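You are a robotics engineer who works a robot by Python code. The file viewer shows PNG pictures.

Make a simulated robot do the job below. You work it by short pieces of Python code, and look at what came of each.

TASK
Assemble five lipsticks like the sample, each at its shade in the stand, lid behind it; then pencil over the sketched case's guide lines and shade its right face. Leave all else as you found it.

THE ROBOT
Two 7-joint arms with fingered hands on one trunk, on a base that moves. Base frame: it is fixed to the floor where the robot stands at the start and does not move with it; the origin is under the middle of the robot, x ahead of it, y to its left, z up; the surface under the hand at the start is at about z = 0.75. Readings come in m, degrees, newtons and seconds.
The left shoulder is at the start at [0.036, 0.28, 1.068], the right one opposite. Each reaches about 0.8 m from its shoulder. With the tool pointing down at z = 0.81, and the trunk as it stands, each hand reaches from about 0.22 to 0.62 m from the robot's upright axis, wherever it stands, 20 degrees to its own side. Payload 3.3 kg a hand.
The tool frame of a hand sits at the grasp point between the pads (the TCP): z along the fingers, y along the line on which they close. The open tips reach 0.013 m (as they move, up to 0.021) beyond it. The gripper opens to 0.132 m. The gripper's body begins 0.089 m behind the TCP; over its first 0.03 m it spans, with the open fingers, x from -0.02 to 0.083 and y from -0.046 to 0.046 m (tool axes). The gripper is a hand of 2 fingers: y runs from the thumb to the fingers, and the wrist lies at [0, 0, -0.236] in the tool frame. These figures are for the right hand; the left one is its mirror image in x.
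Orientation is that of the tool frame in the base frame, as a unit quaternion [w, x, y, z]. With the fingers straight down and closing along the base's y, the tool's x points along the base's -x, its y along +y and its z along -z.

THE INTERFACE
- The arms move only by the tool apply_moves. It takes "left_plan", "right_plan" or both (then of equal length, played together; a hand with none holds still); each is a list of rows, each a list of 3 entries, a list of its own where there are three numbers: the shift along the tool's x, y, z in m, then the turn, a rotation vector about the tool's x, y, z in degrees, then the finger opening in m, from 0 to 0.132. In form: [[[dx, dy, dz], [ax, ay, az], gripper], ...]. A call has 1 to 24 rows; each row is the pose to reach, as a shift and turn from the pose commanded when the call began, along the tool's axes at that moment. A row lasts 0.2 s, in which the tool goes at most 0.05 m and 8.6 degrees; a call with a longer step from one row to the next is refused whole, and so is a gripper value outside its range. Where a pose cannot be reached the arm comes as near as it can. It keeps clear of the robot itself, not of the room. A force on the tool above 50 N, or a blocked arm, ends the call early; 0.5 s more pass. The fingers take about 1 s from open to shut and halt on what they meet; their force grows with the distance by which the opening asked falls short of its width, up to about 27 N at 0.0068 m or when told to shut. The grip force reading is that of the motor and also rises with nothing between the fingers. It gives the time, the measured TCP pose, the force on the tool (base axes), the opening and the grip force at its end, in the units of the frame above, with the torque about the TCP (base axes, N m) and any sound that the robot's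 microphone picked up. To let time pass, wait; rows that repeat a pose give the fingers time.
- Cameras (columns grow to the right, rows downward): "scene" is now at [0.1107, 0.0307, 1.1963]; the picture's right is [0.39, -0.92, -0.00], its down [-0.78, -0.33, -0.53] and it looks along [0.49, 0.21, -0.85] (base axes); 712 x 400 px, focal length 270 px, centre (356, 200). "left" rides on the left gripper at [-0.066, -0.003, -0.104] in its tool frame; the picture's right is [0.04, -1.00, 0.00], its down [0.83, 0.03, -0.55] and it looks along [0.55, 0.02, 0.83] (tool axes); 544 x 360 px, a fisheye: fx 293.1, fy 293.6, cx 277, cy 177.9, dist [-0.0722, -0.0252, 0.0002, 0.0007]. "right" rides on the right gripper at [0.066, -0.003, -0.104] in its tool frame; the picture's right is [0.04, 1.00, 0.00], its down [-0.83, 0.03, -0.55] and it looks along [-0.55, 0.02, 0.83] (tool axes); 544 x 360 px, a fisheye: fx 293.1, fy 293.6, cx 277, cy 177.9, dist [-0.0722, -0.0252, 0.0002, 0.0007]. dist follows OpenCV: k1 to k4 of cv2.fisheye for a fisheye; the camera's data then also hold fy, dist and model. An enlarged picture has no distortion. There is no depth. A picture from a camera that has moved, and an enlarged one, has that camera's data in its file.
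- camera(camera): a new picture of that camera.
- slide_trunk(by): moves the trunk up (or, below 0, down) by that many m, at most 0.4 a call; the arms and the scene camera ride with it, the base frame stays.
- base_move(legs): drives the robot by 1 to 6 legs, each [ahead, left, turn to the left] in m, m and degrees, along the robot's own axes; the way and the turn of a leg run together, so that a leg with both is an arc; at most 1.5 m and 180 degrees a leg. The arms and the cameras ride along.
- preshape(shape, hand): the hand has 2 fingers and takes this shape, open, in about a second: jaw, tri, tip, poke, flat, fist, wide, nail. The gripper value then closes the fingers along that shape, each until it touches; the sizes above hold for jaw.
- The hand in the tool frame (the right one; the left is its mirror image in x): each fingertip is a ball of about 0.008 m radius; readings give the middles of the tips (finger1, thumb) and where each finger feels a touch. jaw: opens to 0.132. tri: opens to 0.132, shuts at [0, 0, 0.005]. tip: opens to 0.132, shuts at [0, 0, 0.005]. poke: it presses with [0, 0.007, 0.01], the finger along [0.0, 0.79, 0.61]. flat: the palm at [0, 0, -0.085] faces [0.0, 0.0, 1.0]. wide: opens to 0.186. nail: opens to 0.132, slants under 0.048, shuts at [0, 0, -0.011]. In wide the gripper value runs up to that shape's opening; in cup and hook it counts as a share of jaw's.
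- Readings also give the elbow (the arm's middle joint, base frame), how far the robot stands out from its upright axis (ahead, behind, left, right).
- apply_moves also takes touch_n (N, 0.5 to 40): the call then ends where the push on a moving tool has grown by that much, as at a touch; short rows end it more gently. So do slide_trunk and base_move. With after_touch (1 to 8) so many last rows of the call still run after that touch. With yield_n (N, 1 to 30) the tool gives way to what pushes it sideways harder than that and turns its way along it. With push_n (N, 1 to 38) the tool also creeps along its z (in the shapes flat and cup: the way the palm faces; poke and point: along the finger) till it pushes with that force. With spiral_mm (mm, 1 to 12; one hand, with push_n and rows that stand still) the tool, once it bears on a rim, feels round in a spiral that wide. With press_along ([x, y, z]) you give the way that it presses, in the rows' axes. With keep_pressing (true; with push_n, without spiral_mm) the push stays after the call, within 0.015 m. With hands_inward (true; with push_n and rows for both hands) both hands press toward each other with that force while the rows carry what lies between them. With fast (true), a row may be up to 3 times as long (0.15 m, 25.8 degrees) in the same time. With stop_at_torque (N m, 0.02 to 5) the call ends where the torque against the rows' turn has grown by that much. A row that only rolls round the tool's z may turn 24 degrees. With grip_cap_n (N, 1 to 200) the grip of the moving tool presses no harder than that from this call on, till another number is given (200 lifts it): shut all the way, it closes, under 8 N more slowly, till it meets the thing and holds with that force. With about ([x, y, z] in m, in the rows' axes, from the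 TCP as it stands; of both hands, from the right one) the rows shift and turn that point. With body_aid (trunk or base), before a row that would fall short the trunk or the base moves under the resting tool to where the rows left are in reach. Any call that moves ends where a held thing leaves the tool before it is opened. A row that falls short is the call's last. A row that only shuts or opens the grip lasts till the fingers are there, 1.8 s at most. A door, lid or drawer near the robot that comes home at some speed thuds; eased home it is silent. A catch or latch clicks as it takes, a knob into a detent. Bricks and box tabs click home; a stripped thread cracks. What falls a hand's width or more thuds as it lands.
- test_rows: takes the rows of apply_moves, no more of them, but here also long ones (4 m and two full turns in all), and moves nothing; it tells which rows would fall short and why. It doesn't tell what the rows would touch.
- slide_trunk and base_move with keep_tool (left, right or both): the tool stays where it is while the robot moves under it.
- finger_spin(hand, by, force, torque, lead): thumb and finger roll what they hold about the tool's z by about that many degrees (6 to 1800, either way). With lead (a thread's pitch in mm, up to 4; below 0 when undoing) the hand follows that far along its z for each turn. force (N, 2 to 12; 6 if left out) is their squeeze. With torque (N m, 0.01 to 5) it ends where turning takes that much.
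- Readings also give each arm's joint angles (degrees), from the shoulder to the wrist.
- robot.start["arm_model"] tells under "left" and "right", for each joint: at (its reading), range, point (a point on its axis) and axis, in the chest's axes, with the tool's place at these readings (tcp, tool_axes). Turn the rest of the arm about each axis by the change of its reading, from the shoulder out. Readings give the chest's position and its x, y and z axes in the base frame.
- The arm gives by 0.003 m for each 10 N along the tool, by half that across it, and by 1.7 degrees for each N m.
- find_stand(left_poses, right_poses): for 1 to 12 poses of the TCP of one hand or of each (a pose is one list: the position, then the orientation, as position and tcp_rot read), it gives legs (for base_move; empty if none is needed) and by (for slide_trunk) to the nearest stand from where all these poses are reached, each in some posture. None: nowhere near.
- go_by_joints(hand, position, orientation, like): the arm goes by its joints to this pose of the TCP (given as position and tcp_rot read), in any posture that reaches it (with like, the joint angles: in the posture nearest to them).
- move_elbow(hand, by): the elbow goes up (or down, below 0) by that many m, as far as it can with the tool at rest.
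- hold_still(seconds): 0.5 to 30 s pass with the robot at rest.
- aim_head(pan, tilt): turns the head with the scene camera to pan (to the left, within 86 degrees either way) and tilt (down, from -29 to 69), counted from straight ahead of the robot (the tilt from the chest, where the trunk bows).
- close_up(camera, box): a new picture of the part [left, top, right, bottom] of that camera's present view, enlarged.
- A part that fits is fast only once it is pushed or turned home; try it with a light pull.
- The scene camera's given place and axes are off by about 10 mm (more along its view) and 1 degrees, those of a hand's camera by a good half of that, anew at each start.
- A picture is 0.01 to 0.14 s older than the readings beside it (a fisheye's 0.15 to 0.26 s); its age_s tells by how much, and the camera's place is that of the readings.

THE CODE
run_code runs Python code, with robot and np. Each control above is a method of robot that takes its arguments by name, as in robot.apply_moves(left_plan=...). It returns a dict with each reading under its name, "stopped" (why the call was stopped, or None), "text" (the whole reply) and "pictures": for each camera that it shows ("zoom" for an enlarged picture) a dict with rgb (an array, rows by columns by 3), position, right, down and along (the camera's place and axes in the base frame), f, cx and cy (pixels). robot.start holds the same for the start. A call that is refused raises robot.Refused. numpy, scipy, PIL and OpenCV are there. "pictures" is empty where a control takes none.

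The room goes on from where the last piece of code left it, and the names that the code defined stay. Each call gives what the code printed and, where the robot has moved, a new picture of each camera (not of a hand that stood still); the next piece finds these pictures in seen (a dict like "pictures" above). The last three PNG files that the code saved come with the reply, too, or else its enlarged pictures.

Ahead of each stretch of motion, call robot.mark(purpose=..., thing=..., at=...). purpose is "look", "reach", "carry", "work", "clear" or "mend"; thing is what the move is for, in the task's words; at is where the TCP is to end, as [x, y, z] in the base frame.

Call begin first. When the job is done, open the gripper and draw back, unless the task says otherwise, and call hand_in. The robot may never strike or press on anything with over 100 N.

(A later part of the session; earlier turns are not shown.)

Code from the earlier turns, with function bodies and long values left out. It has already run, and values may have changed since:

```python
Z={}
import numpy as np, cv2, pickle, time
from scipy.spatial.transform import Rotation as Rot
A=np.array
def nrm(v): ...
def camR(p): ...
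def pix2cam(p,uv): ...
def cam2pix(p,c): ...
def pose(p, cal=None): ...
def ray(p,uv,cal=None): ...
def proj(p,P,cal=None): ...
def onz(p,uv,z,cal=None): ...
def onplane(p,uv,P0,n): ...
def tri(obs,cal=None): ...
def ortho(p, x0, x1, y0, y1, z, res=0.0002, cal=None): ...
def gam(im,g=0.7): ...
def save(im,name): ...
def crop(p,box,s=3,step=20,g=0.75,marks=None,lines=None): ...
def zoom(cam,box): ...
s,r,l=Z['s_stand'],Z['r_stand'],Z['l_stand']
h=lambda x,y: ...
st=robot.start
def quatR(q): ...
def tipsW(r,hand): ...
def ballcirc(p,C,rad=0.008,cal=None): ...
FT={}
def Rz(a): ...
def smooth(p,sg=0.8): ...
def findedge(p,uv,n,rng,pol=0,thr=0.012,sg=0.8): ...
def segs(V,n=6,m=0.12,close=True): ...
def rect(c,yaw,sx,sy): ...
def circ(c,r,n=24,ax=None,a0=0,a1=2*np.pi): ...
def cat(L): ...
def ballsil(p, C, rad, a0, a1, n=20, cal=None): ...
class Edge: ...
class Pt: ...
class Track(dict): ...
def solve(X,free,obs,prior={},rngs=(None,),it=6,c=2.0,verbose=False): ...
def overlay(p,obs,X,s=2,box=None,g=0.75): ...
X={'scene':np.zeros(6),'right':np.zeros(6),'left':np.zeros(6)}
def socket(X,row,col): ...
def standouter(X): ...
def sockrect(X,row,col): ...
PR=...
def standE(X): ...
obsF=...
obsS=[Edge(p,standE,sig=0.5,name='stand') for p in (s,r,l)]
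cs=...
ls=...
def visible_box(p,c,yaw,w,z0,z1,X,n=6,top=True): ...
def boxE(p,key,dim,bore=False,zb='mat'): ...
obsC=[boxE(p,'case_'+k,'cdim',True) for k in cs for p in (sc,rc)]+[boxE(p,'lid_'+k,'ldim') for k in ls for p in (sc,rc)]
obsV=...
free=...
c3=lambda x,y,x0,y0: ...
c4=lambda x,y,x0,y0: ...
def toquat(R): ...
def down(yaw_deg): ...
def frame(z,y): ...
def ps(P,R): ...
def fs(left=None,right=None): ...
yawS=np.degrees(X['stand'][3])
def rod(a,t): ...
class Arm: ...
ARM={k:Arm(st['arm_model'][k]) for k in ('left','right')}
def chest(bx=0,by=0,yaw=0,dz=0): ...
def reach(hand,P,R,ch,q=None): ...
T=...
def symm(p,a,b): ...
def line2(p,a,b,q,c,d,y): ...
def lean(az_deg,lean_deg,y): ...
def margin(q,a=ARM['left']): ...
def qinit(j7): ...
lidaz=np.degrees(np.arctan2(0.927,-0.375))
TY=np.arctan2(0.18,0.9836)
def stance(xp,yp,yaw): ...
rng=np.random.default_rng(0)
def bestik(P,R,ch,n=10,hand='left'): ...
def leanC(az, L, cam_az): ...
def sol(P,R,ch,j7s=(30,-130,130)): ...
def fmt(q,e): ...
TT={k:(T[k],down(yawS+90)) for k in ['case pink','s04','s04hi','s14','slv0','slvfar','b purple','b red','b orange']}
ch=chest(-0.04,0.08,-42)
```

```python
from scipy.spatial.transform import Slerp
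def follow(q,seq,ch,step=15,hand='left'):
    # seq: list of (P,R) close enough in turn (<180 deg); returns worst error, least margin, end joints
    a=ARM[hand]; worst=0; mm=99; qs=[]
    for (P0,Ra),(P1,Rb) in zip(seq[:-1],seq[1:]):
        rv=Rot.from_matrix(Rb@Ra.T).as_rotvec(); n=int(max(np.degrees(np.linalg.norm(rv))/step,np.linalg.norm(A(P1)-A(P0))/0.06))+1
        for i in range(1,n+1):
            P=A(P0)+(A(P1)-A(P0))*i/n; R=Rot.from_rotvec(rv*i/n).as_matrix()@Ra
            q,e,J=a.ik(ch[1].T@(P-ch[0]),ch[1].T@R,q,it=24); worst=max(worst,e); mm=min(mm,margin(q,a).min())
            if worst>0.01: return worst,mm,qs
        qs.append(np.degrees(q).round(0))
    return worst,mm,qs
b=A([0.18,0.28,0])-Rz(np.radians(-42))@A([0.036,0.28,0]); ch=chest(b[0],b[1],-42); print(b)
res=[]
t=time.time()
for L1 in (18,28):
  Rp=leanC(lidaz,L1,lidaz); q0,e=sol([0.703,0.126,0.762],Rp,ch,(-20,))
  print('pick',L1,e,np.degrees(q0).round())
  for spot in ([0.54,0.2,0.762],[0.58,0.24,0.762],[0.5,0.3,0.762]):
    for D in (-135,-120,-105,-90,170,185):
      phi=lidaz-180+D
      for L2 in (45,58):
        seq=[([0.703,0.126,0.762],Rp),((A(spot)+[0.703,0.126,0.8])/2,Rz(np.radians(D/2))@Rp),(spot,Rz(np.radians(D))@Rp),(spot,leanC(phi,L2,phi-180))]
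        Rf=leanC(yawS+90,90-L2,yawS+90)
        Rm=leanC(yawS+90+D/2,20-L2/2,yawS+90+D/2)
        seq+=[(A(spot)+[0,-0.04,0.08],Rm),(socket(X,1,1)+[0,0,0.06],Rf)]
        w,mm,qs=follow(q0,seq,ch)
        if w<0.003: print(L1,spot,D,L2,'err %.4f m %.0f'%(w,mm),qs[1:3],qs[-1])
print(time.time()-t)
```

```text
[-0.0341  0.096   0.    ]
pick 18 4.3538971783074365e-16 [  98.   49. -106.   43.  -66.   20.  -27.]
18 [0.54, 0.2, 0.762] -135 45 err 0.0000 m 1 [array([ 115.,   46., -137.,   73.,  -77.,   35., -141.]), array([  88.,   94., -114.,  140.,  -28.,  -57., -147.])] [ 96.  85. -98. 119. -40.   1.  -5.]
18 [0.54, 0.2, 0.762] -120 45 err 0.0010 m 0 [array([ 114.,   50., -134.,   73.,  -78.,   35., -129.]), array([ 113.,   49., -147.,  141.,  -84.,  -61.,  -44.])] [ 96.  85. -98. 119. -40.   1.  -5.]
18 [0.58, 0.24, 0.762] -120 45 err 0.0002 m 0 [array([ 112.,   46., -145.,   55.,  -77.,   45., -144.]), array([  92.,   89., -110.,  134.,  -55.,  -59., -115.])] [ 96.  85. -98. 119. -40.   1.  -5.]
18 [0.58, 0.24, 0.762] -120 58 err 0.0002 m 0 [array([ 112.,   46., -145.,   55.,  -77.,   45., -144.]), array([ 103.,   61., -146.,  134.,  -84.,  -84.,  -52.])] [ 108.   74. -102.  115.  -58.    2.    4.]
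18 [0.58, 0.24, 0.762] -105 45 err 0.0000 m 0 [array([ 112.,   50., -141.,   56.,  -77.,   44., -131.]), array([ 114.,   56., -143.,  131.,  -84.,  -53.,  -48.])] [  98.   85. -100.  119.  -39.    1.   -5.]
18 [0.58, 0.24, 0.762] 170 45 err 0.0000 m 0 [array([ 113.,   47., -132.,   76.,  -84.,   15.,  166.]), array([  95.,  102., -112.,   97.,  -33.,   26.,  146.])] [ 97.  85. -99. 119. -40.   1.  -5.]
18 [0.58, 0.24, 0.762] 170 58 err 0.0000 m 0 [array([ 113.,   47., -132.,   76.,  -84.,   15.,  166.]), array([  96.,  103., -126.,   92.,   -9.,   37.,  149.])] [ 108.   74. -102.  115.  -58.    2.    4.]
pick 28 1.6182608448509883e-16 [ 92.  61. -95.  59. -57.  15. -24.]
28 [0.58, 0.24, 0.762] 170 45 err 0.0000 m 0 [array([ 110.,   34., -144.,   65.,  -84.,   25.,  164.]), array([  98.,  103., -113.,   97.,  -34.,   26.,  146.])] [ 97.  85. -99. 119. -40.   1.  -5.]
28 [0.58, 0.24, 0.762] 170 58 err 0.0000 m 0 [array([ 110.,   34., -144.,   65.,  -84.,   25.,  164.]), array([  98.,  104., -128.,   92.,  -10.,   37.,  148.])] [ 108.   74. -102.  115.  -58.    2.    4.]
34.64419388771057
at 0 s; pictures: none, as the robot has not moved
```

```python
def stS(sx,sy,yaw):
    b=A([sx,sy,0])-Rz(np.radians(yaw))@A([0.036,0.28,0]); return chest(b[0],b[1],yaw),b
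ch,b=stS(0.21,0.29,-45); print(b,b@Rz(TY)[:,0])
for k in ['case pink','case purple','s00','s04','s04hi','s10','s14','slv0','slv2','slvfar']: print(k,fmt(*sol(T[k],down(yawS+90),ch)),end='; ')
print()
for L1 in (8,14):
  Rp=leanC(lidaz,L1,lidaz); q0,e=sol([0.703,0.126,0.762],Rp,ch,(-20,))
  print('pick',L1,e,np.degrees(q0).round())
  if e>0.002: continue
  for spot in ([0.58,0.22,0.762],[0.6,0.28,0.762]):
    for D in (-145,-130,-115):
      phi=lidaz-180+D
      for L2 in (45,58):
        seq=[([0.703,0.126,0.762],Rp),((A(spot)+[0.703,0.126,0.8])/2,Rz(np.radians(D/2))@Rp),(spot,Rz(np.radians(D))@Rp),(spot,leanC(phi,L2,phi-180))]
        Rf=leanC(yawS+90,90-L2,yawS+90)
        Rm=leanC(yawS+90+D/2,20-L2/2,yawS+90+D/2)
        seq+=[(A(spot)+[0,-0.04,0.08],Rm),(socket(X,1,1)+[0,0,0.06],Rf)]
        w,mm,qs=follow(q0,seq,ch)
        if w<0.003: print(L1,spot,D,L2,'err %.4f m %.0f'%(w,mm),qs[1:3],qs[-1])
for sx,sy,yw in [(0.14,0.29,-40),(0.15,0.30,-45),(0.14,0.28,-36)]:
    ch2,b2=stS(sx,sy,yw); print(b2,[(k,fmt(*sol(P,R,ch2))) for k,(P,R) in TT.items()])
```

```text
[-0.0134  0.1175  0.    ] 0.007919156378283948
case pink   5; case purple  17; s00  10; s04  13; s04hi  11; s10   8; s14  11; slv0   1; slv2  19; slvfar   7; 
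pick 8 2.997400738000837e-16 [ 102.   43. -115.   42.  -73.   21.  -21.]
8 [0.58, 0.22, 0.762] -145 45 err 0.0000 m 0 [array([ 118.,   61., -128.,   88.,  -80.,   16., -145.]), array([  93.,  107., -119.,  135.,  -19.,  -39., -170.])] [ 97.  88. -99. 126. -40.  -5.  -1.]
8 [0.58, 0.22, 0.762] -130 45 err 0.0000 m 0 [array([ 116.,   63., -125.,   87.,  -80.,   17., -132.]), array([  89.,   95., -112.,  139.,  -39.,  -59., -134.])] [ 97.  88. -99. 126. -40.  -5.  -1.]
8 [0.6, 0.28, 0.762] -145 45 err 0.0000 m 0 [array([ 120.,   68., -130.,   82.,  -83.,   14., -158.]), array([  24.,  113.,  -80.,  128.,   16.,  -25., -172.])] [-22.  98.  14. 126. -30.  -4.   1.]
8 [0.6, 0.28, 0.762] -130 45 err 0.0011 m 0 [array([ 118.,   69., -127.,   80.,  -84.,   15., -145.]), array([  95.,  112., -119.,  134.,  -24.,  -46., -160.])] [-22.  98.  14. 126. -30.  -4.   1.]
8 [0.6, 0.28, 0.762] -115 45 err 0.0000 m 0 [array([ 118.,   71., -125.,   80.,  -84.,   16., -132.]), array([  90.,   94., -108.,  136.,  -62.,  -61., -106.])] [ 101.   88. -103.  126.  -39.   -5.   -1.]
pick 14 3.0006747867325175e-16 [ 100.   53. -106.   55.  -69.   14.  -18.]
14 [0.58, 0.22, 0.762] -145 45 err 0.0000 m 0 [array([ 117.,   53., -135.,   78.,  -79.,   26., -149.]), array([  96.,  108., -121.,  135.,  -20.,  -39., -170.])] [ 97.  88. -99. 126. -40.  -5.  -1.]
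14 [0.58, 0.22, 0.762] -130 45 err 0.0000 m 0 [array([ 116.,   56., -132.,   76.,  -80.,   27., -138.]), array([  91.,   95., -114.,  139.,  -39.,  -59., -134.])] [ 97.  88. -99. 126. -40.  -5.  -1.]
14 [0.6, 0.28, 0.762] -145 45 err 0.0000 m 0 [array([ 119.,   59., -139.,   73.,  -81.,   25., -161.]), array([  24.,  113.,  -80.,  128.,   16.,  -25., -172.])] [-22.  98.  14. 126. -30.  -4.   1.]
14 [0.6, 0.28, 0.762] -130 45 err 0.0011 m 0 [array([ 118.,   61., -136.,   70.,  -83.,   27., -150.]), array([  99.,  113., -122.,  134.,  -26.,  -46., -160.])] [-22.  98.  14. 126. -30.  -4.   1.]
14 [0.6, 0.28, 0.762] -115 45 err 0.0000 m 0 [array([ 117.,   64., -133.,   68.,  -83.,   27., -138.]), array([  92.,   94., -111.,  136.,  -62.,  -61., -106.])] [ 101.   88. -103.  126.  -39.   -5.   -1.]
[-0.0676  0.0986  0.    ] [('case pink', ' 14'), ('s04', ' 10'), ('s04hi', 'x1'), ('s14', 'x28'), ('slv0', '  8'), ('slvfar', '  9'), ('b purple', 'x2'), ('b red', ' 15'), ('b orange', ' 12'), ('lidp30', ' 32'), ('lysp50', '  6'), ('lysp60', ' 13')]
[-0.0734  0.1275  0.    ] [('case pink', ' 14'), ('s04', ' 10'), ('s04hi', 'x3'), ('s14', 'x27'), ('slv0', '  9'), ('slvfar', '  8'), ('b purple', '  0'), ('b red', ' 16'), ('b orange', ' 14'), ('lidp30', ' 31'), ('lysp50', '  4'), ('lysp60', ' 11')]
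[-0.0537  0.0746  0.    ] [('case pink', ' 14'), ('s04', ' 14'), ('s04hi', '  4'), ('s14', 'x16'), ('slv0', '  6'), ('slvfar', '  9'), ('b purple', 'x12'), ('b red', ' 12'), ('b orange', ' 11'), ('lidp30', ' 32'), ('lysp50', '  6'), ('lysp60', ' 14')]
at 0 s; pictures: none, as the robot has not moved
```

```python
pickle.dump((dict(X),),open('X0.pkl','wb'))
print('socket floor',tri([(s,h(786,493)),(l,h(402,854))]) if False else '', [ (z,proj(s,sockrect(X,0,2)[3]*[1,1,0]+[0,0,z])*2) for z in (0.754,0.7564,0.758)])
LAST={}
def upd(r):
    for k,v in r.items():
        if k not in('pictures','text','stopped'): LAST[k]=v
    return r
upd(st)
robot.mark(purpose='reach',thing='lipstick cases and the stand',at=[0.48,-0.02,0.96])
r=upd(robot.base_move(legs=[[-0.057,0.107,-45]]))
print(r['text'])
```

```text
socket floor  [(0.754, array([[785.9743, 504.2024]])), (0.7564, array([[789.6982, 495.4619]])), (0.758, array([[792.1955, 489.6003]]))]
time: 2.4
left_position: [0.4844, -0.0149, 0.9614]
left_tcp_rot: [-0.001, 0.375, 0.927, 0.0]
left_contact_force: [-0.6, 0.4, 0.3]
left_ft_torque: [-0.01, -0.01, 0.02]
left_gripper_width: 0.132
left_gripper_force: 0.1
left_shape: jaw
left_fingertips: [[-0.0004, 0.0743, 0.0056], [-0.0007, -0.0753, 0.0054]]
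left_joint angles: [137.6, 18.8, -122.5, 79.1, -83.8, 42.4, -129.2]
left_elbow: [0.4133, 0.1943, 1.2504]
right_position: [0.2001, -0.2361, 0.9574]
right_tcp_rot: [-0.002, 0.376, 0.927, 0.0]
right_contact_force: [0.2, 0.2, -0.2]
right_ft_torque: [0.01, 0.03, 0.0]
right_gripper_width: 0.1319
right_gripper_force: 0.2
right_shape: jaw
right_fingertips: [[-0.0003, 0.0746, 0.0048], [-0.0002, -0.0739, 0.0053]]
right_joint angles: [134.0, 4.8, -105.0, 84.3, -83.8, 40.2, 76.4]
right_elbow: [-0.0135, -0.2694, 1.2513]
trunk travel left (down, up): [-0.35, 0.411]
robot x, y, heading: [-0.0102, 0.1123, -44.0]
stands out: [0.538, 0.287, 0.427, 0.341]
chest position: [0.0046, 0.1022, 1.0673]
chest axes: [[0.7154, -0.694, -0.081], [0.6963, 0.7178, -0.0005], [0.0585, -0.056, 0.9967]]
head pan, tilt: [22.7, 57.5]
at 2 s; pictures: scene, right, left
```

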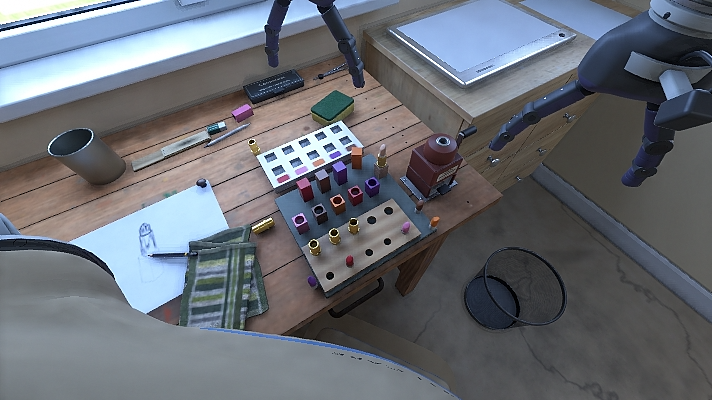

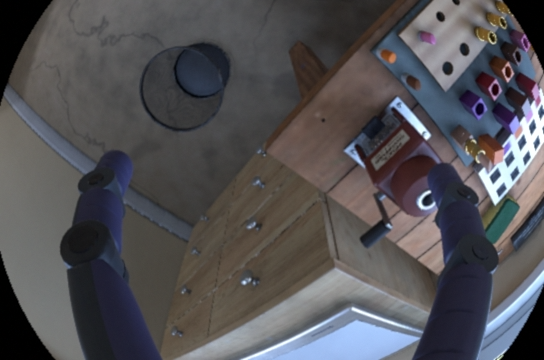

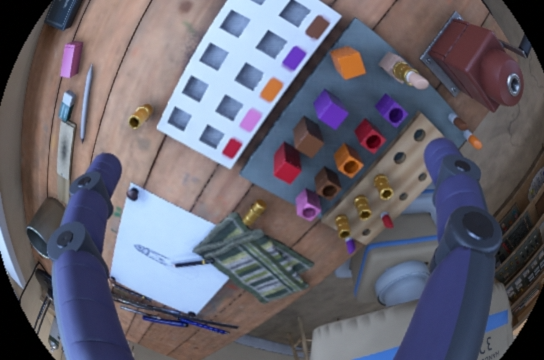

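```python
def pose(p,cal=None):
    cal=cal if cal is not None else X
    if '_R' not in p: p['_R']=camR(p)
    c=cal[p['cam']]; R=p['_R']
    o=np.asarray(p['position'],float)+R@c[:3]; R=R@Rot.from_rotvec(c[3:]).as_matrix()
    if 'adj' in p:
        a=cal[p['adj']]; o=o+a[:3]; R=Rot.from_rotvec(a[3:]).as_matrix()@R
    if 'base' in p:
        b=cal[p['base']]; Q=Rz(b[2]); o=Q@o+[b[0],b[1],0]; R=Q@R
    return o,R
STN={'base':None,'n':0}
def zoom(cam,box):
    p=robot.close_up(camera=cam,box=[float(b) for b in box])['pictures']['zoom']; p['cam']=cam
    if STN['base']: p['base']=STN['base']
    return p
def cam(c):
    p=dict(robot.camera(camera=c)['pictures'][c]); p['cam']=c
    if STN['base']: p['base']=STN['base']
    return p
def zoomon(full,pts,pad=0.01,minw=None):
    # enlarge the part of a present full picture that holds these points
    pts=np.atleast_2d(pts); Q=np.vstack([pts+d for d in np.vstack([np.eye(3),-np.eye(3)])*pad])
    uv=proj(full,Q); lo=uv.min(0); hi=uv.max(0); c=(lo+hi)/2; w=np.maximum(hi-lo,minw or ([118,66] if full['cam']=='scene' else [60,60]))
    H,W=full['rgb'].shape[:2]; b=np.r_[c-w/2,c+w/2]; b=np.clip(b,0,[W,H,W,H])
    p=zoom(full['cam'],b)
    if 'adj' in full: p['adj']=full['adj']
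    return p
STN['base']='b1'; X['b1']=np.zeros(3); PR['b1']=(0,A([.01,.01,.02]))
F1={c:cam(c) for c in ('scene','left','right')}
cp=lambda ks:A([[*X[k][:2],0.78] for k in ks])
casek=['case_'+k for k in cs]; lidk=['lid_'+k for k in ls]; slvk=['slv0','slv1','slv2']
V1={}
for c in F1:
    V1[c,'stand']=zoomon(F1[c],standouter(X),0.005); V1[c,'parts']=zoomon(F1[c],cp(casek+lidk+slvk),0.025)
oS1=[Edge(V1[c,'stand'],standE,sig=0.5,name='stand1') for c in F1]
for o in oS1: o.measure(X,1)
save(np.hstack([overlay(V1[c,'stand'],oS1,X,s=1) for c in('left','right')]),'a.png'); save(overlay(V1['scene','stand'],oS1,X),'b.png')
```

```text
at 2 s; pictures: a.png, b.png
```

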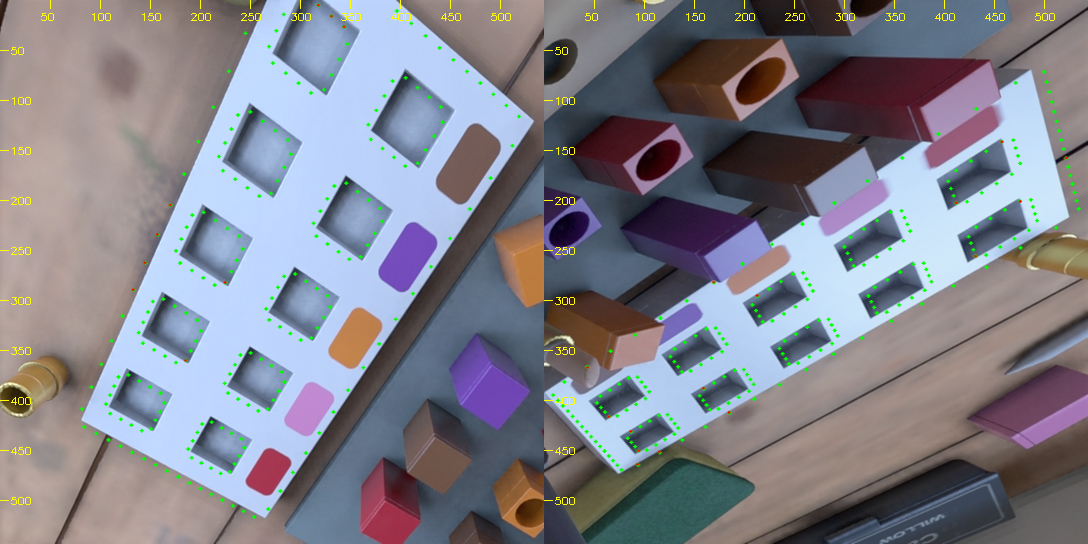

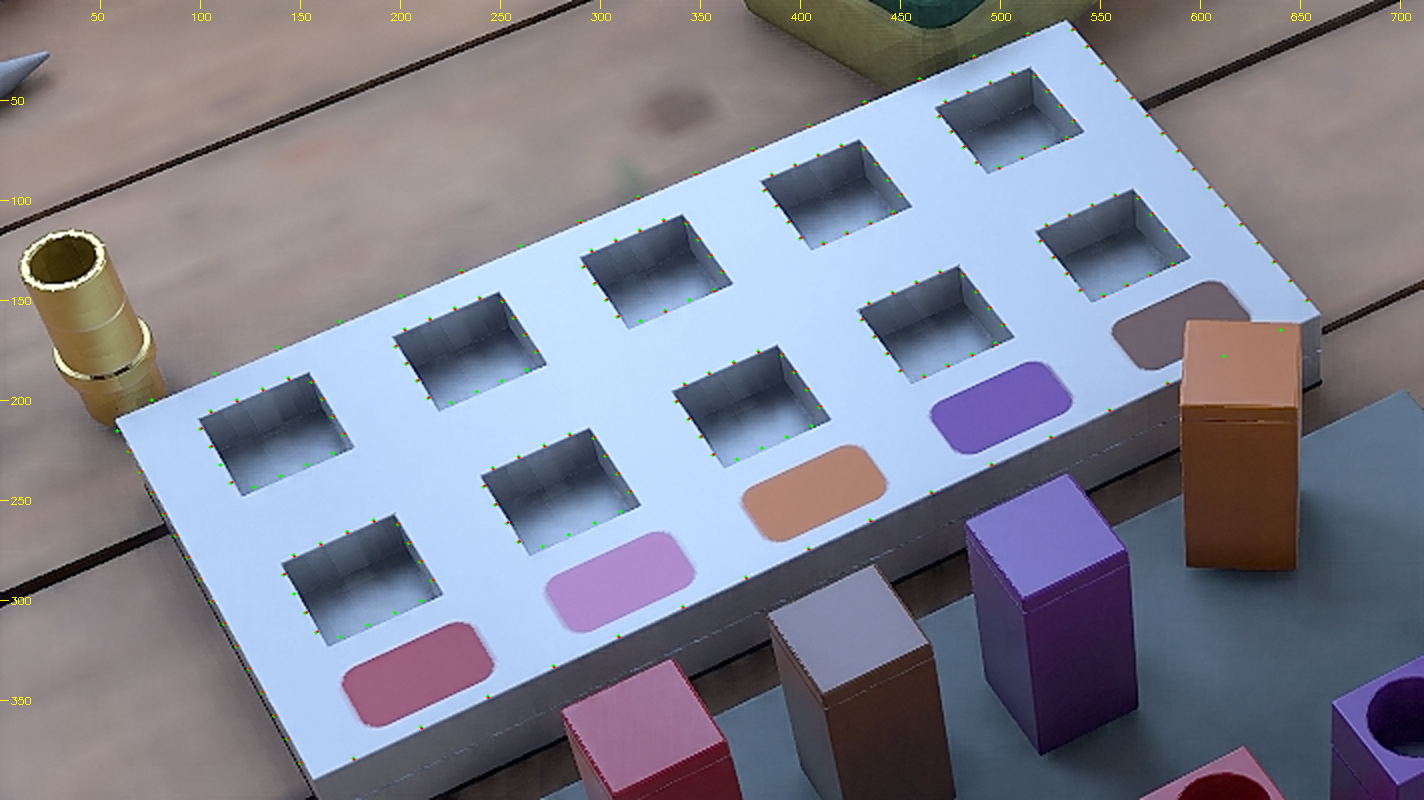

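```python
def addadj(name,pics,sg=(0.0003,0.0012)):
    X[name]=np.zeros(6); PR[name]=(0,A([sg[0]]*3+[sg[1]]*3))
    for p in pics: p['adj']=name
def adjc(p):  # turn about the camera's own place
    pass
for c in F1: addadj('a1'+c,[V1[c,'stand'],V1[c,'parts'],F1[c]],(0.01,0.02))
oP1=[boxE(V1[c,'parts'],k,'cdim',True) for k in casek for c in F1]+[boxE(V1[c,'parts'],k,'ldim') for k in lidk for c in F1]
oP1+=[Edge(V1[c,'parts'],lambda X,i=i:circ([*X['slv%d'%i],X['vdim'][0]],X['vdim'][1],24),sig=1.0,name='slv%d'%i) for i in range(3) for c in F1]
ad1=['a1'+c for c in F1]
solve(X,ad1,oS1,PR,rngs=(16,10,6,3))
solve(X,ad1,oS1+oP1,PR,rngs=(4,2,1.5))
print({k:X[k] for k in ad1})
# now with tight pose noise, free mounts
addadj('a0scene',[v for v in list(Z.values())+[f[0] for f in FT.values()] if isinstance(v,dict) and v.get('cam')=='scene'])
addadj('a0left',[v for v in list(Z.values())+[f[0] for k,f in FT.items()][:0] if isinstance(v,dict) and v.get('cam')=='left'])
addadj('a0right',[v for v in list(Z.values()) if isinstance(v,dict) and v.get('cam')=='right'])
for k in ad1: PR[k]=PR['a0left']
ALL=obsF+obsS+obsC+obsV+oS1+oP1
GF=free+ad1+['a0scene','a0left','a0right','b1']
for k in ad1: X[k]=np.zeros(6)
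sd=solve(X,GF,ALL,PR,it=4,c=1e3); sd=solve(X,GF,ALL,PR,it=8)
for k in GF: print(k,X[k],sd[k]*1000)
for o in obsF+obsS+oS1: print(o.name,o.p['cam'],np.median(np.abs(o.res(X)*o.sig)).round(2))
save(overlay(V1['left','parts'],oP1,X),'a.png'); save(overlay(V1['scene','parts'],oP1,X),'b.png')
```

```text
{'a1scene': array([-0.0003, -0.0002, -0.0003,  0.0017, -0.0015,  0.0003]), 'a1left': array([ 0.0014,  0.0033,  0.0012, -0.003 ,  0.0004,  0.0013]), 'a1right': array([0.0004, 0.0015, 0.001 , 0.0007, 0.0001, 0.0019])}
scene [-0.008   0.0007 -0.0042  0.0129 -0.0062  0.0108] [0.3666 0.3191 0.3316 0.9369 0.9691 1.0062]
right [-0.0033 -0.0038  0.0144  0.0055  0.0012  0.0004] [0.169  0.1703 0.2872 0.8995 0.9291 0.8674]
left [ 0.005  -0.0002  0.0176  0.0026 -0.0073  0.0022] [0.177  0.1927 0.2683 1.0796 0.9833 0.8928]
stand [0.5143 0.0166 0.7681 0.1715] [0.2145 0.1075 0.288  0.6399]
sdim [0.042  0.04   0.0226 0.041  0.0589 0.1049] [0.0316 0.0185 0.0186 0.0373 0.042  0.0489]
ftr [0.0087] [0.1166]
cdim [0.0206 0.7879 0.0083] [0.0191 0.2827 0.0141]
ldim [0.0205 0.8011] [0.0215 0.278 ]
mat [0.7561] [0.2919]
vdim [0.7947 0.008 ] [0.2901 0.0217]
case_pink [0.3387 0.0815 0.1662] [0.1669 0.1261 3.2366]
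case_brown [0.3452 0.0441 0.1697] [0.1704 0.1202 3.3026]
case_orange [0.3517 0.0067 0.169 ] [0.1767 0.1168 3.3402]
case_red [ 0.3582 -0.0307  0.1686] [0.1858 0.1165 3.4506]
case_purple [ 0.3647 -0.0681  0.1695] [0.1972 0.119  3.4392]
lid_red [0.4023 0.0539 0.1831] [0.1806 0.106  3.6373]
lid_brown [0.4087 0.0166 0.1852] [0.1866 0.1033 3.8001]
lid_purple [ 0.4152 -0.0208  0.1817] [0.195  0.1036 3.779 ]
lid_orange [ 0.4394 -0.0663 -0.4295] [0.2122 0.1079 3.6067]
slv0 [0.2827 0.0716] [0.1665 0.1578]
slv1 [0.2891 0.0342] [0.17   0.1514]
slv2 [ 0.2955 -0.0031] [0.1772 0.1478]
a1scene [-0.0002 -0.0004 -0.0001  0.0004 -0.0005 -0.0014] [0.2529 0.257  0.2346 0.8795 0.8699 0.9264]
a1left [ 0.0005  0.0005  0.0005  0.0001 -0.0004 -0.0009] [0.245  0.2529 0.1813 0.9145 0.9437 0.8758]
a1right [-0.0003 -0.      0.0003 -0.0002  0.0009 -0.0006] [0.2399 0.2371 0.1993 0.8507 0.827  0.8764]
a0scene [-0.0002  0.0004  0.0001 -0.0006  0.      0.0014] [0.2499 0.2599 0.2346 0.8784 0.8709 0.9261]
a0left [ 0.      0.     -0.0001  0.0014  0.0005  0.0004] [0.2498 0.1972 0.2566 0.8763 0.946  0.8753]
a0right [ 0.0003 -0.0003 -0.0007 -0.0006 -0.0004  0.0004] [0.1992 0.1776 0.1754 0.8065 0.8324 0.8356]
b1 [0.0007 0.0007 0.003 ] [0.2888 0.3335 0.7491]
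('scene', 'left', 0) scene 0.43
('scene', 'left', 1) scene 0.64
('scene', 'right', 0) scene 0.84
('scene', 'right', 1) scene 0.4
('left', 'left', 0) left 1.56
('left', 'left', 1) left 0.8
('right', 'right', 0) right 1.78
('right', 'right', 1) right 1.26
stand scene 0.23
stand right 0.1
stand left 0.16
stand1 scene 0.17
stand1 left 0.19
stand1 right 0.08
at 2 s; pictures: a.png, b.png
```

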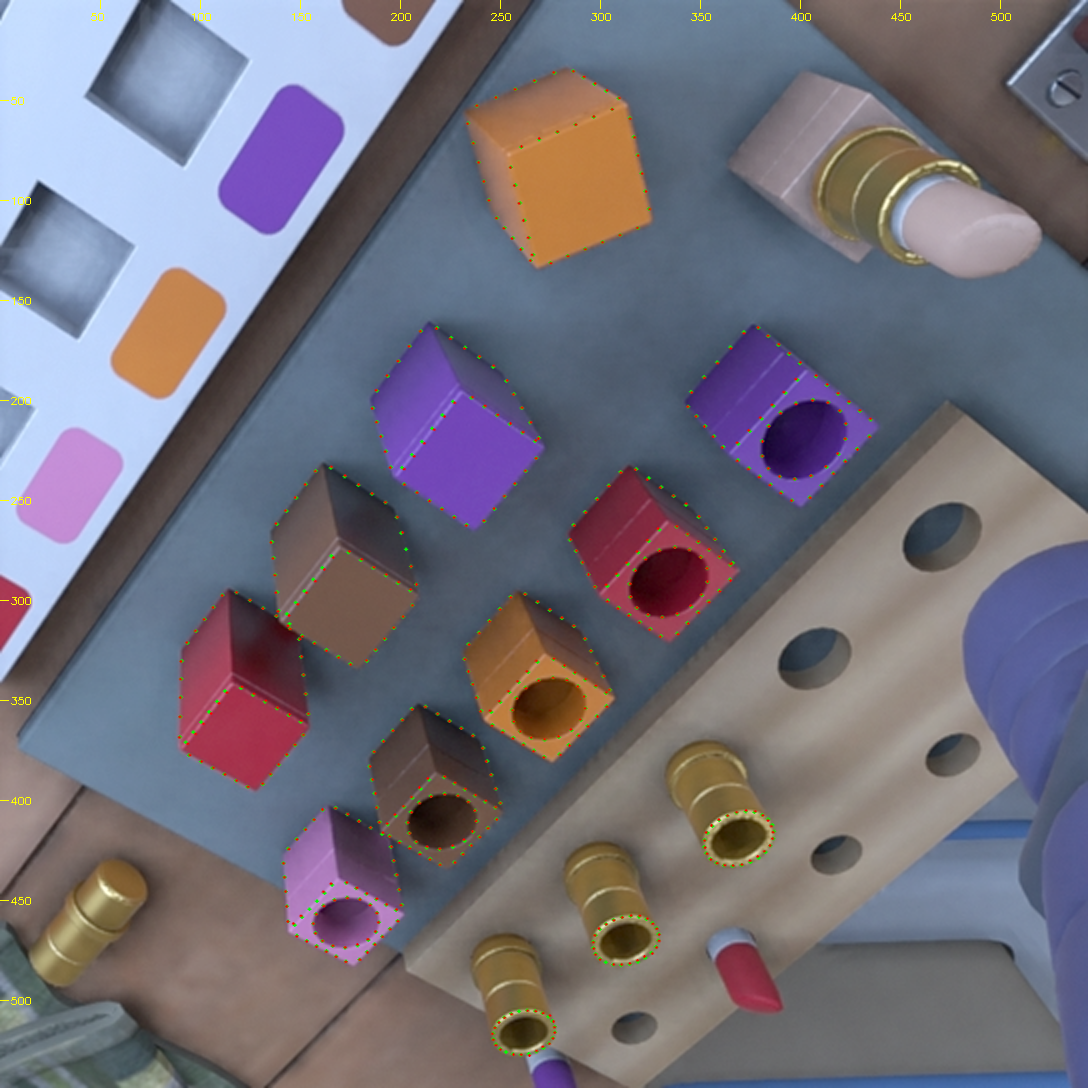

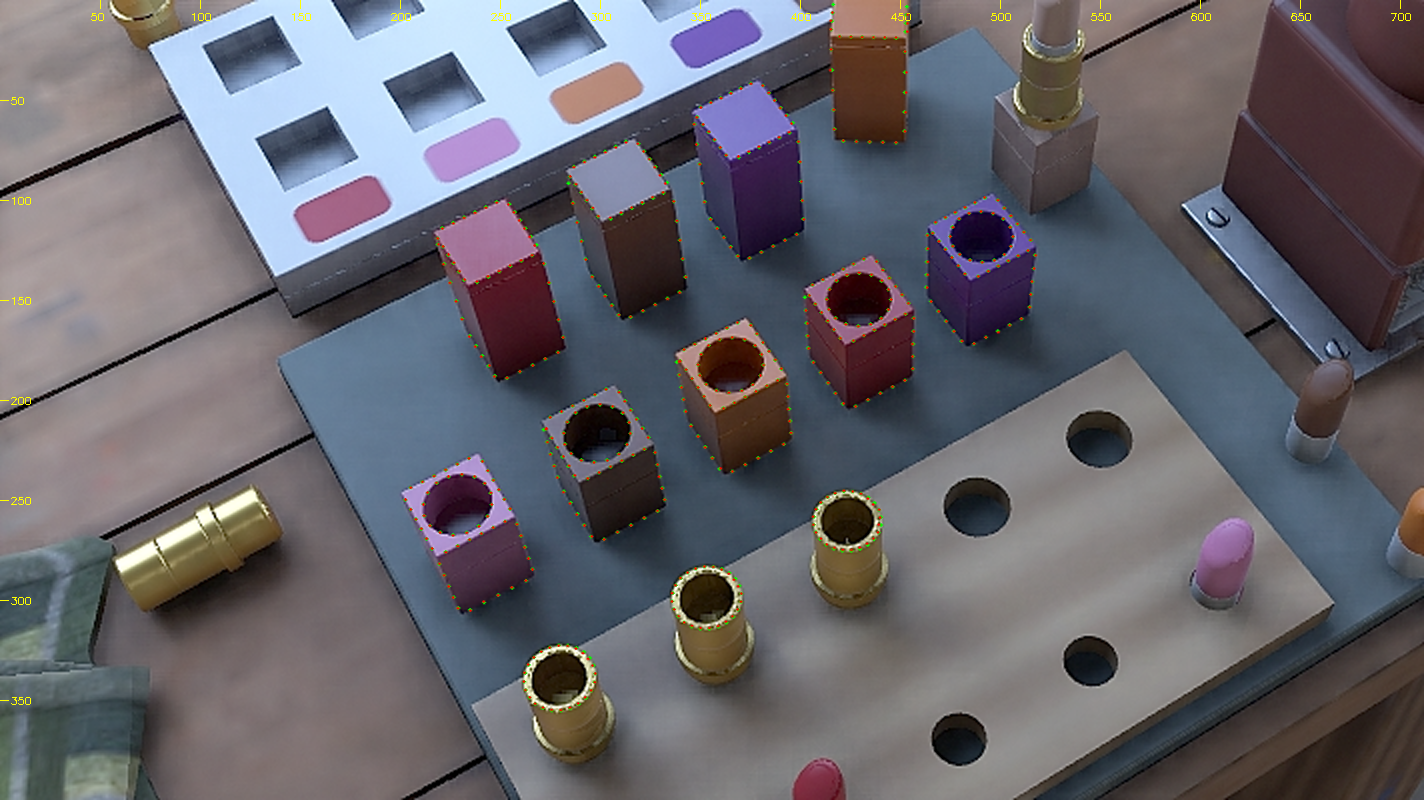

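```python
lib4 = r'''
from scipy.spatial.transform import Slerp
def bq():
    b=X[STN['base']] if STN['base'] else np.zeros(3); return Rz(b[2]),A([b[0],b[1],0])
def tcp(hand='left',r=None):
    r=r or LAST; Q,t=bq(); return Q@A(r[hand+'_position'])+t, Q@quatR(r[hand+'_tcp_rot'])
GRIP={'left':0.132,'right':0.132}
def mark(purpose,thing,P):
    Q,t=bq(); robot.mark(purpose=purpose,thing=thing,at=[round(float(v),4) for v in Q.T@(A(P)-t)])
def rounded(pts,rad):
    # polyline with rounded corners; returns points and the key index (float) of each
    pts=[A(p,float) for p in pts]; out=[pts[0]]; key=[0.]
    for i in range(1,len(pts)-1):
        a,b,c=pts[i-1:i+2]; la,lc=np.linalg.norm(a-b),np.linalg.norm(c-b); r=rad[i-1] if np.ndim(rad) else rad
        ra=r[0] if np.ndim(r) else r; rc=r[1] if np.ndim(r) else r
        fa=min(ra/max(la,1e-9),0.5 if i>1 else 1.0); fc=min(rc/max(lc,1e-9),0.5 if i<len(pts)-2 else 1.0)
        for t in np.linspace(0,1,25):
            out.append((1-t)**2*(b+(a-b)*fa)+2*t*(1-t)*b+t*t*(b+(c-b)*fc)); key.append((1-t)**2*(i-fa)+2*t*(1-t)*i+t*t*(i+fc))
    out.append(pts[-1]); key.append(len(pts)-1.)
    out=A(out); key=A(key)+np.arange(len(key))*1e-9
    k=np.linspace(0,key[-1],600); return np.stack([np.interp(k,key,out[:,j]) for j in range(3)],1),np.minimum(k,len(pts)-1)
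def path(keys,hand='left',rad=0.02,v=0.036,w=8.0,n=None,ease=0.25,start=None):
    # keys: (P,R or None,grip or None) in the map's frame; returns poses for rows
    P0,Rs=start or tcp(hand); Ps=[P0]; RR=[Rs]; G=[GRIP[hand]]
    for P,R,g in keys: Ps.append(A(P,float)); RR.append(RR[-1] if R is None else R); G.append(G[-1] if g is None else g)
    pts,k=rounded(Ps,rad); sl=Slerp(np.arange(len(Ps)),Rot.from_matrix(RR)); Rk=sl(k); g=np.interp(k,np.arange(len(Ps)),G)
    ds=np.linalg.norm(np.diff(pts,axis=0),axis=1)/v; dr=np.degrees((Rk[:-1].inv()*Rk[1:]).magnitude())/w
    s=np.r_[0,np.cumsum(np.maximum(np.maximum(ds,dr),1e-9))]
    N=n or int(np.ceil(s[-1]))
    while True:
        na=min(2.5,N/2); t=np.linspace(0,N,N*20+1); vel=np.minimum(1,np.minimum(t/na,(N-t)/na)+0.1); u=np.r_[0,np.cumsum((vel[1:]+vel[:-1])/2)]; u=(u/u[-1])[::20]
        if n or np.diff(u).max()*s[-1]<=1.0001: break
        N+=1
    kk=np.interp(u[1:]*s[-1],s,k)
    return [(A([np.interp(x,k,pts[:,j]) for j in range(3)]),sl(x).as_matrix(),float(np.interp(x,k,g))) for x in kk]
def torows(poses,hand='left',start=None):
    P0,Rs=start or tcp(hand)
    return [[[float(x) for x in Rs.T@(P-P0)],[float(x) for x in np.degrees(Rot.from_matrix(Rs.T@R).as_rotvec())],float(np.clip(g,0,0.132))] for P,R,g in poses]
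SEEN={}
def brief(r,hand='left'):
    P,R=tcp(hand); extra=[l for l in r['text'].split('\n') if not any(l.startswith(k) for k in('time','left_','right_','trunk','robot x','stands','chest','head'))]
    tch=[l for l in r['text'].split('\n') if l.startswith(hand) and 'touch' in l]
    print('t',r.get('time'),'P',P,'z',R[:,2].round(3),'yaw %.1f'%np.degrees(np.arctan2(-R[0,1],R[1,1])),'F',r[hand+'_contact_force'],'w',r[hand+'_gripper_width'],'gf',r[hand+'_gripper_force'],'stopped:',r['stopped'],extra,tch)
def run(poses,hand='left',other=None,quiet=False,**kw):
    st0=tcp(hand); r=None
    for i in range(0,len(poses),24):
        ch=poses[i:i+24]; a={hand+'_plan':torows(ch,hand,st0)}
        if other is not None and i==0: a[('right' if hand=='left' else 'left')+'_plan']=other
        r=upd(robot.apply_moves(**a,**kw)); GRIP[hand]=ch[-1][2]; st0=ch[-1][:2]
        if r['stopped']: break
    SEEN.clear()
    for c,p in r['pictures'].items():
        p=dict(p,cam=c); SEEN[c]=p
        if STN['base']: p['base']=STN['base']
    if not quiet: brief(r,hand)
    return r
def test(poses,hand='left'):
    if len(poses)>24: poses=[poses[int(round(i))] for i in np.linspace(0,len(poses)-1,24)]
    return robot.test_rows(**{hand+'_plan':torows(poses,hand)})['text']
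UP=A([0,0,1.])
'''
open('lib4.py','w').write(lib4); exec(lib4)
yawS=np.degrees(X['stand'][3]); RD=down(yawS+90)
def casegrasp(k): c=X['case_'+k]; return A([c[0],c[1],0.785]),down(np.degrees(c[2])+90)
P,R=casegrasp('red'); P0,Rs=tcp()
pl=path([((P0+P)/2*[1,1,0]+[0,0,0.925],down(35),0.07),(P+[0,0,0.075],R,0.034),(P+[0,0,0.025],R,0.034)],rad=0.04)
print(len(pl),test(pl))
seq=[]
COL={'red':0,'pink':1,'orange':2,'purple':3,'brown':4}
for k in ['red','purple','orange','brown','pink']:
    P,R=casegrasp(k); S=socket(X,0,COL[k]); seq+=[(P+[0,0,0.06],R,0.03),(P,R,0.03),(S+[0,0,0.07],RD,0.03),(S+[0,0,0.017],RD,0.03)]
print(test(pl[5::8]+seq))
```

```text
22 every row is in reach
left fingertips at the last pose, as now bent (base frame): [[0.283, -0.043, 0.807], [0.43, -0.019, 0.807]]
every row is in reach
left fingertips at the last pose, as now bent (base frame): [[0.412, 0.039, 0.782], [0.559, 0.064, 0.783]]
at 2 s; pictures: scene
```

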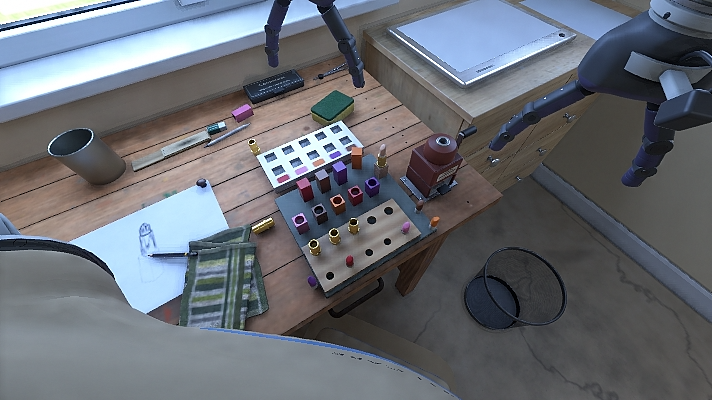

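```python
P,R=casegrasp('red'); mark('reach','red case',P)
r=run(pl); print(r['text']); print('target',P+[0,0,0.025])
FL=SEEN['left']; FS=SEEN['scene']
Pn,Rn=tcp()
pz=zoomon(FS,[Pn+[0,0,0.1],P-[0,0,0.03]],0.04); save(crop(pz,[0,0,712,400],s=2,step=0,g=0.6),'a.png')
pl_=zoomon(FL,[Pn,P-[0,0,0.03]],0.04); save(crop(pl_,[0,0,544,544],s=2,step=0,g=0.7),'b.png')
```

```text
t 7.9 P [ 0.3574 -0.0302  0.8118] z [ 0.    -0.003 -1.   ] yaw 99.8 F [-1.1, 0.2, 1.0] w 0.0352 gf 0.0 stopped: None ["left joints allow a turn about the tool's z of: [240.0, -120.0]"] []
time: 7.9
left_position: [0.3566, -0.032, 0.8118]
left_tcp_rot: [0.001, 0.764, -0.645, 0.001]
left_contact_force: [-1.1, 0.2, 1.0]
left_ft_torque: [0.0, -0.02, -0.02]
left_gripper_width: 0.0352
left_gripper_force: 0.0
left_shape: jaw
left_fingertips: [[0.0002, 0.0248, 0.0045], [-0.0003, -0.026, 0.0042]]
left_joint angles: [119.8, 16.5, -112.1, 110.5, -67.8, 17.6, 56.5]
left_elbow: [0.4408, 0.1502, 1.1795]
right_position: [0.2, -0.2357, 0.9577]
right_tcp_rot: [-0.001, 0.376, 0.927, 0.0]
right_contact_force: [-0.3, -0.1, -0.2]
right_ft_torque: [-0.01, 0.0, -0.02]
right_gripper_width: 0.1319
right_gripper_force: 0.1
right_shape: jaw
right_fingertips: [[-0.0003, 0.0746, 0.0048], [-0.0002, -0.0739, 0.0053]]
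right_joint angles: [134.1, 4.8, -104.9, 84.3, -83.8, 40.2, 76.4]
right_elbow: [-0.0121, -0.2716, 1.2491]
left joints allow a turn about the tool's z of: [240.0, -120.0]
trunk travel left (down, up): [-0.35, 0.411]
robot x, y, heading: [-0.0102, 0.1121, -44.0]
stands out: [0.442, 0.287, 0.399, 0.342]
chest position: [0.0043, 0.1022, 1.0669]
chest axes: [[0.7163, -0.6931, -0.0809], [0.6954, 0.7186, -0.0004], [0.0584, -0.056, 0.9967]]
head pan, tilt: [22.7, 57.5]
target [ 0.3582 -0.0307  0.81  ]
Traceback (most recent call last):
  File "code30", line 4, in <module>
    FL=SEEN['left']; FS=SEEN['scene']
       ~~~~^^^^^^^^
KeyError: 'left'
at 8 s; pictures: scene, left
```

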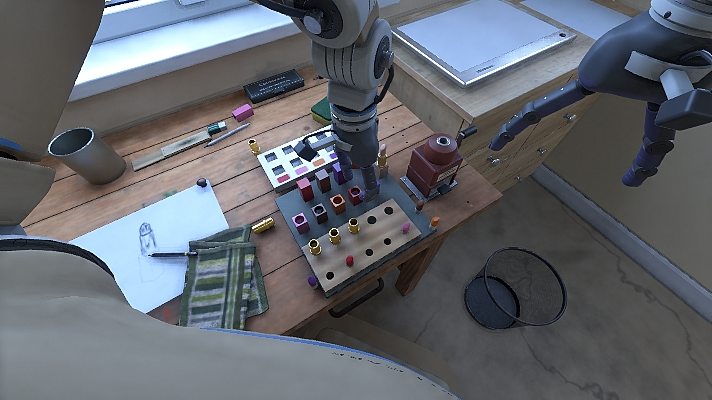

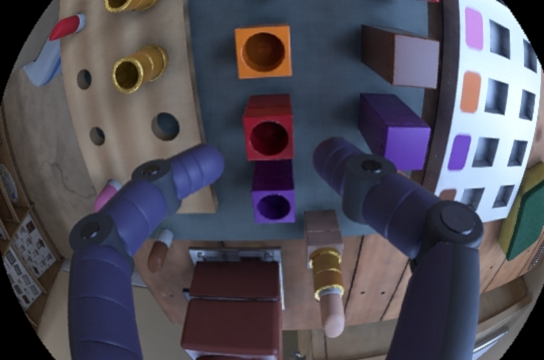

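```python
FL=cam('left'); FS=cam('scene')
Pn,Rn=tcp()
pz=zoomon(FS,[Pn+[0,0,0.07],P-[0,0,0.0]],0.04); save(crop(pz,[100,0,620,400],s=3,step=20,g=0.55),'a.png')
pl_=zoom('left',[50,90,500,300]); save(crop(pl_,[0,100,544,444],s=3,step=20,g=0.6),'b.png')
print(FL['position'],FL['right'],FL['down'],FL['along'])
```

```text
[0.3475 0.0342 0.9169] [ 0.992   0.1265 -0.004 ] [ 0.1075 -0.8256  0.5539] [ 0.0669 -0.55   -0.8326]
at 8 s; pictures: a.png, b.png
```

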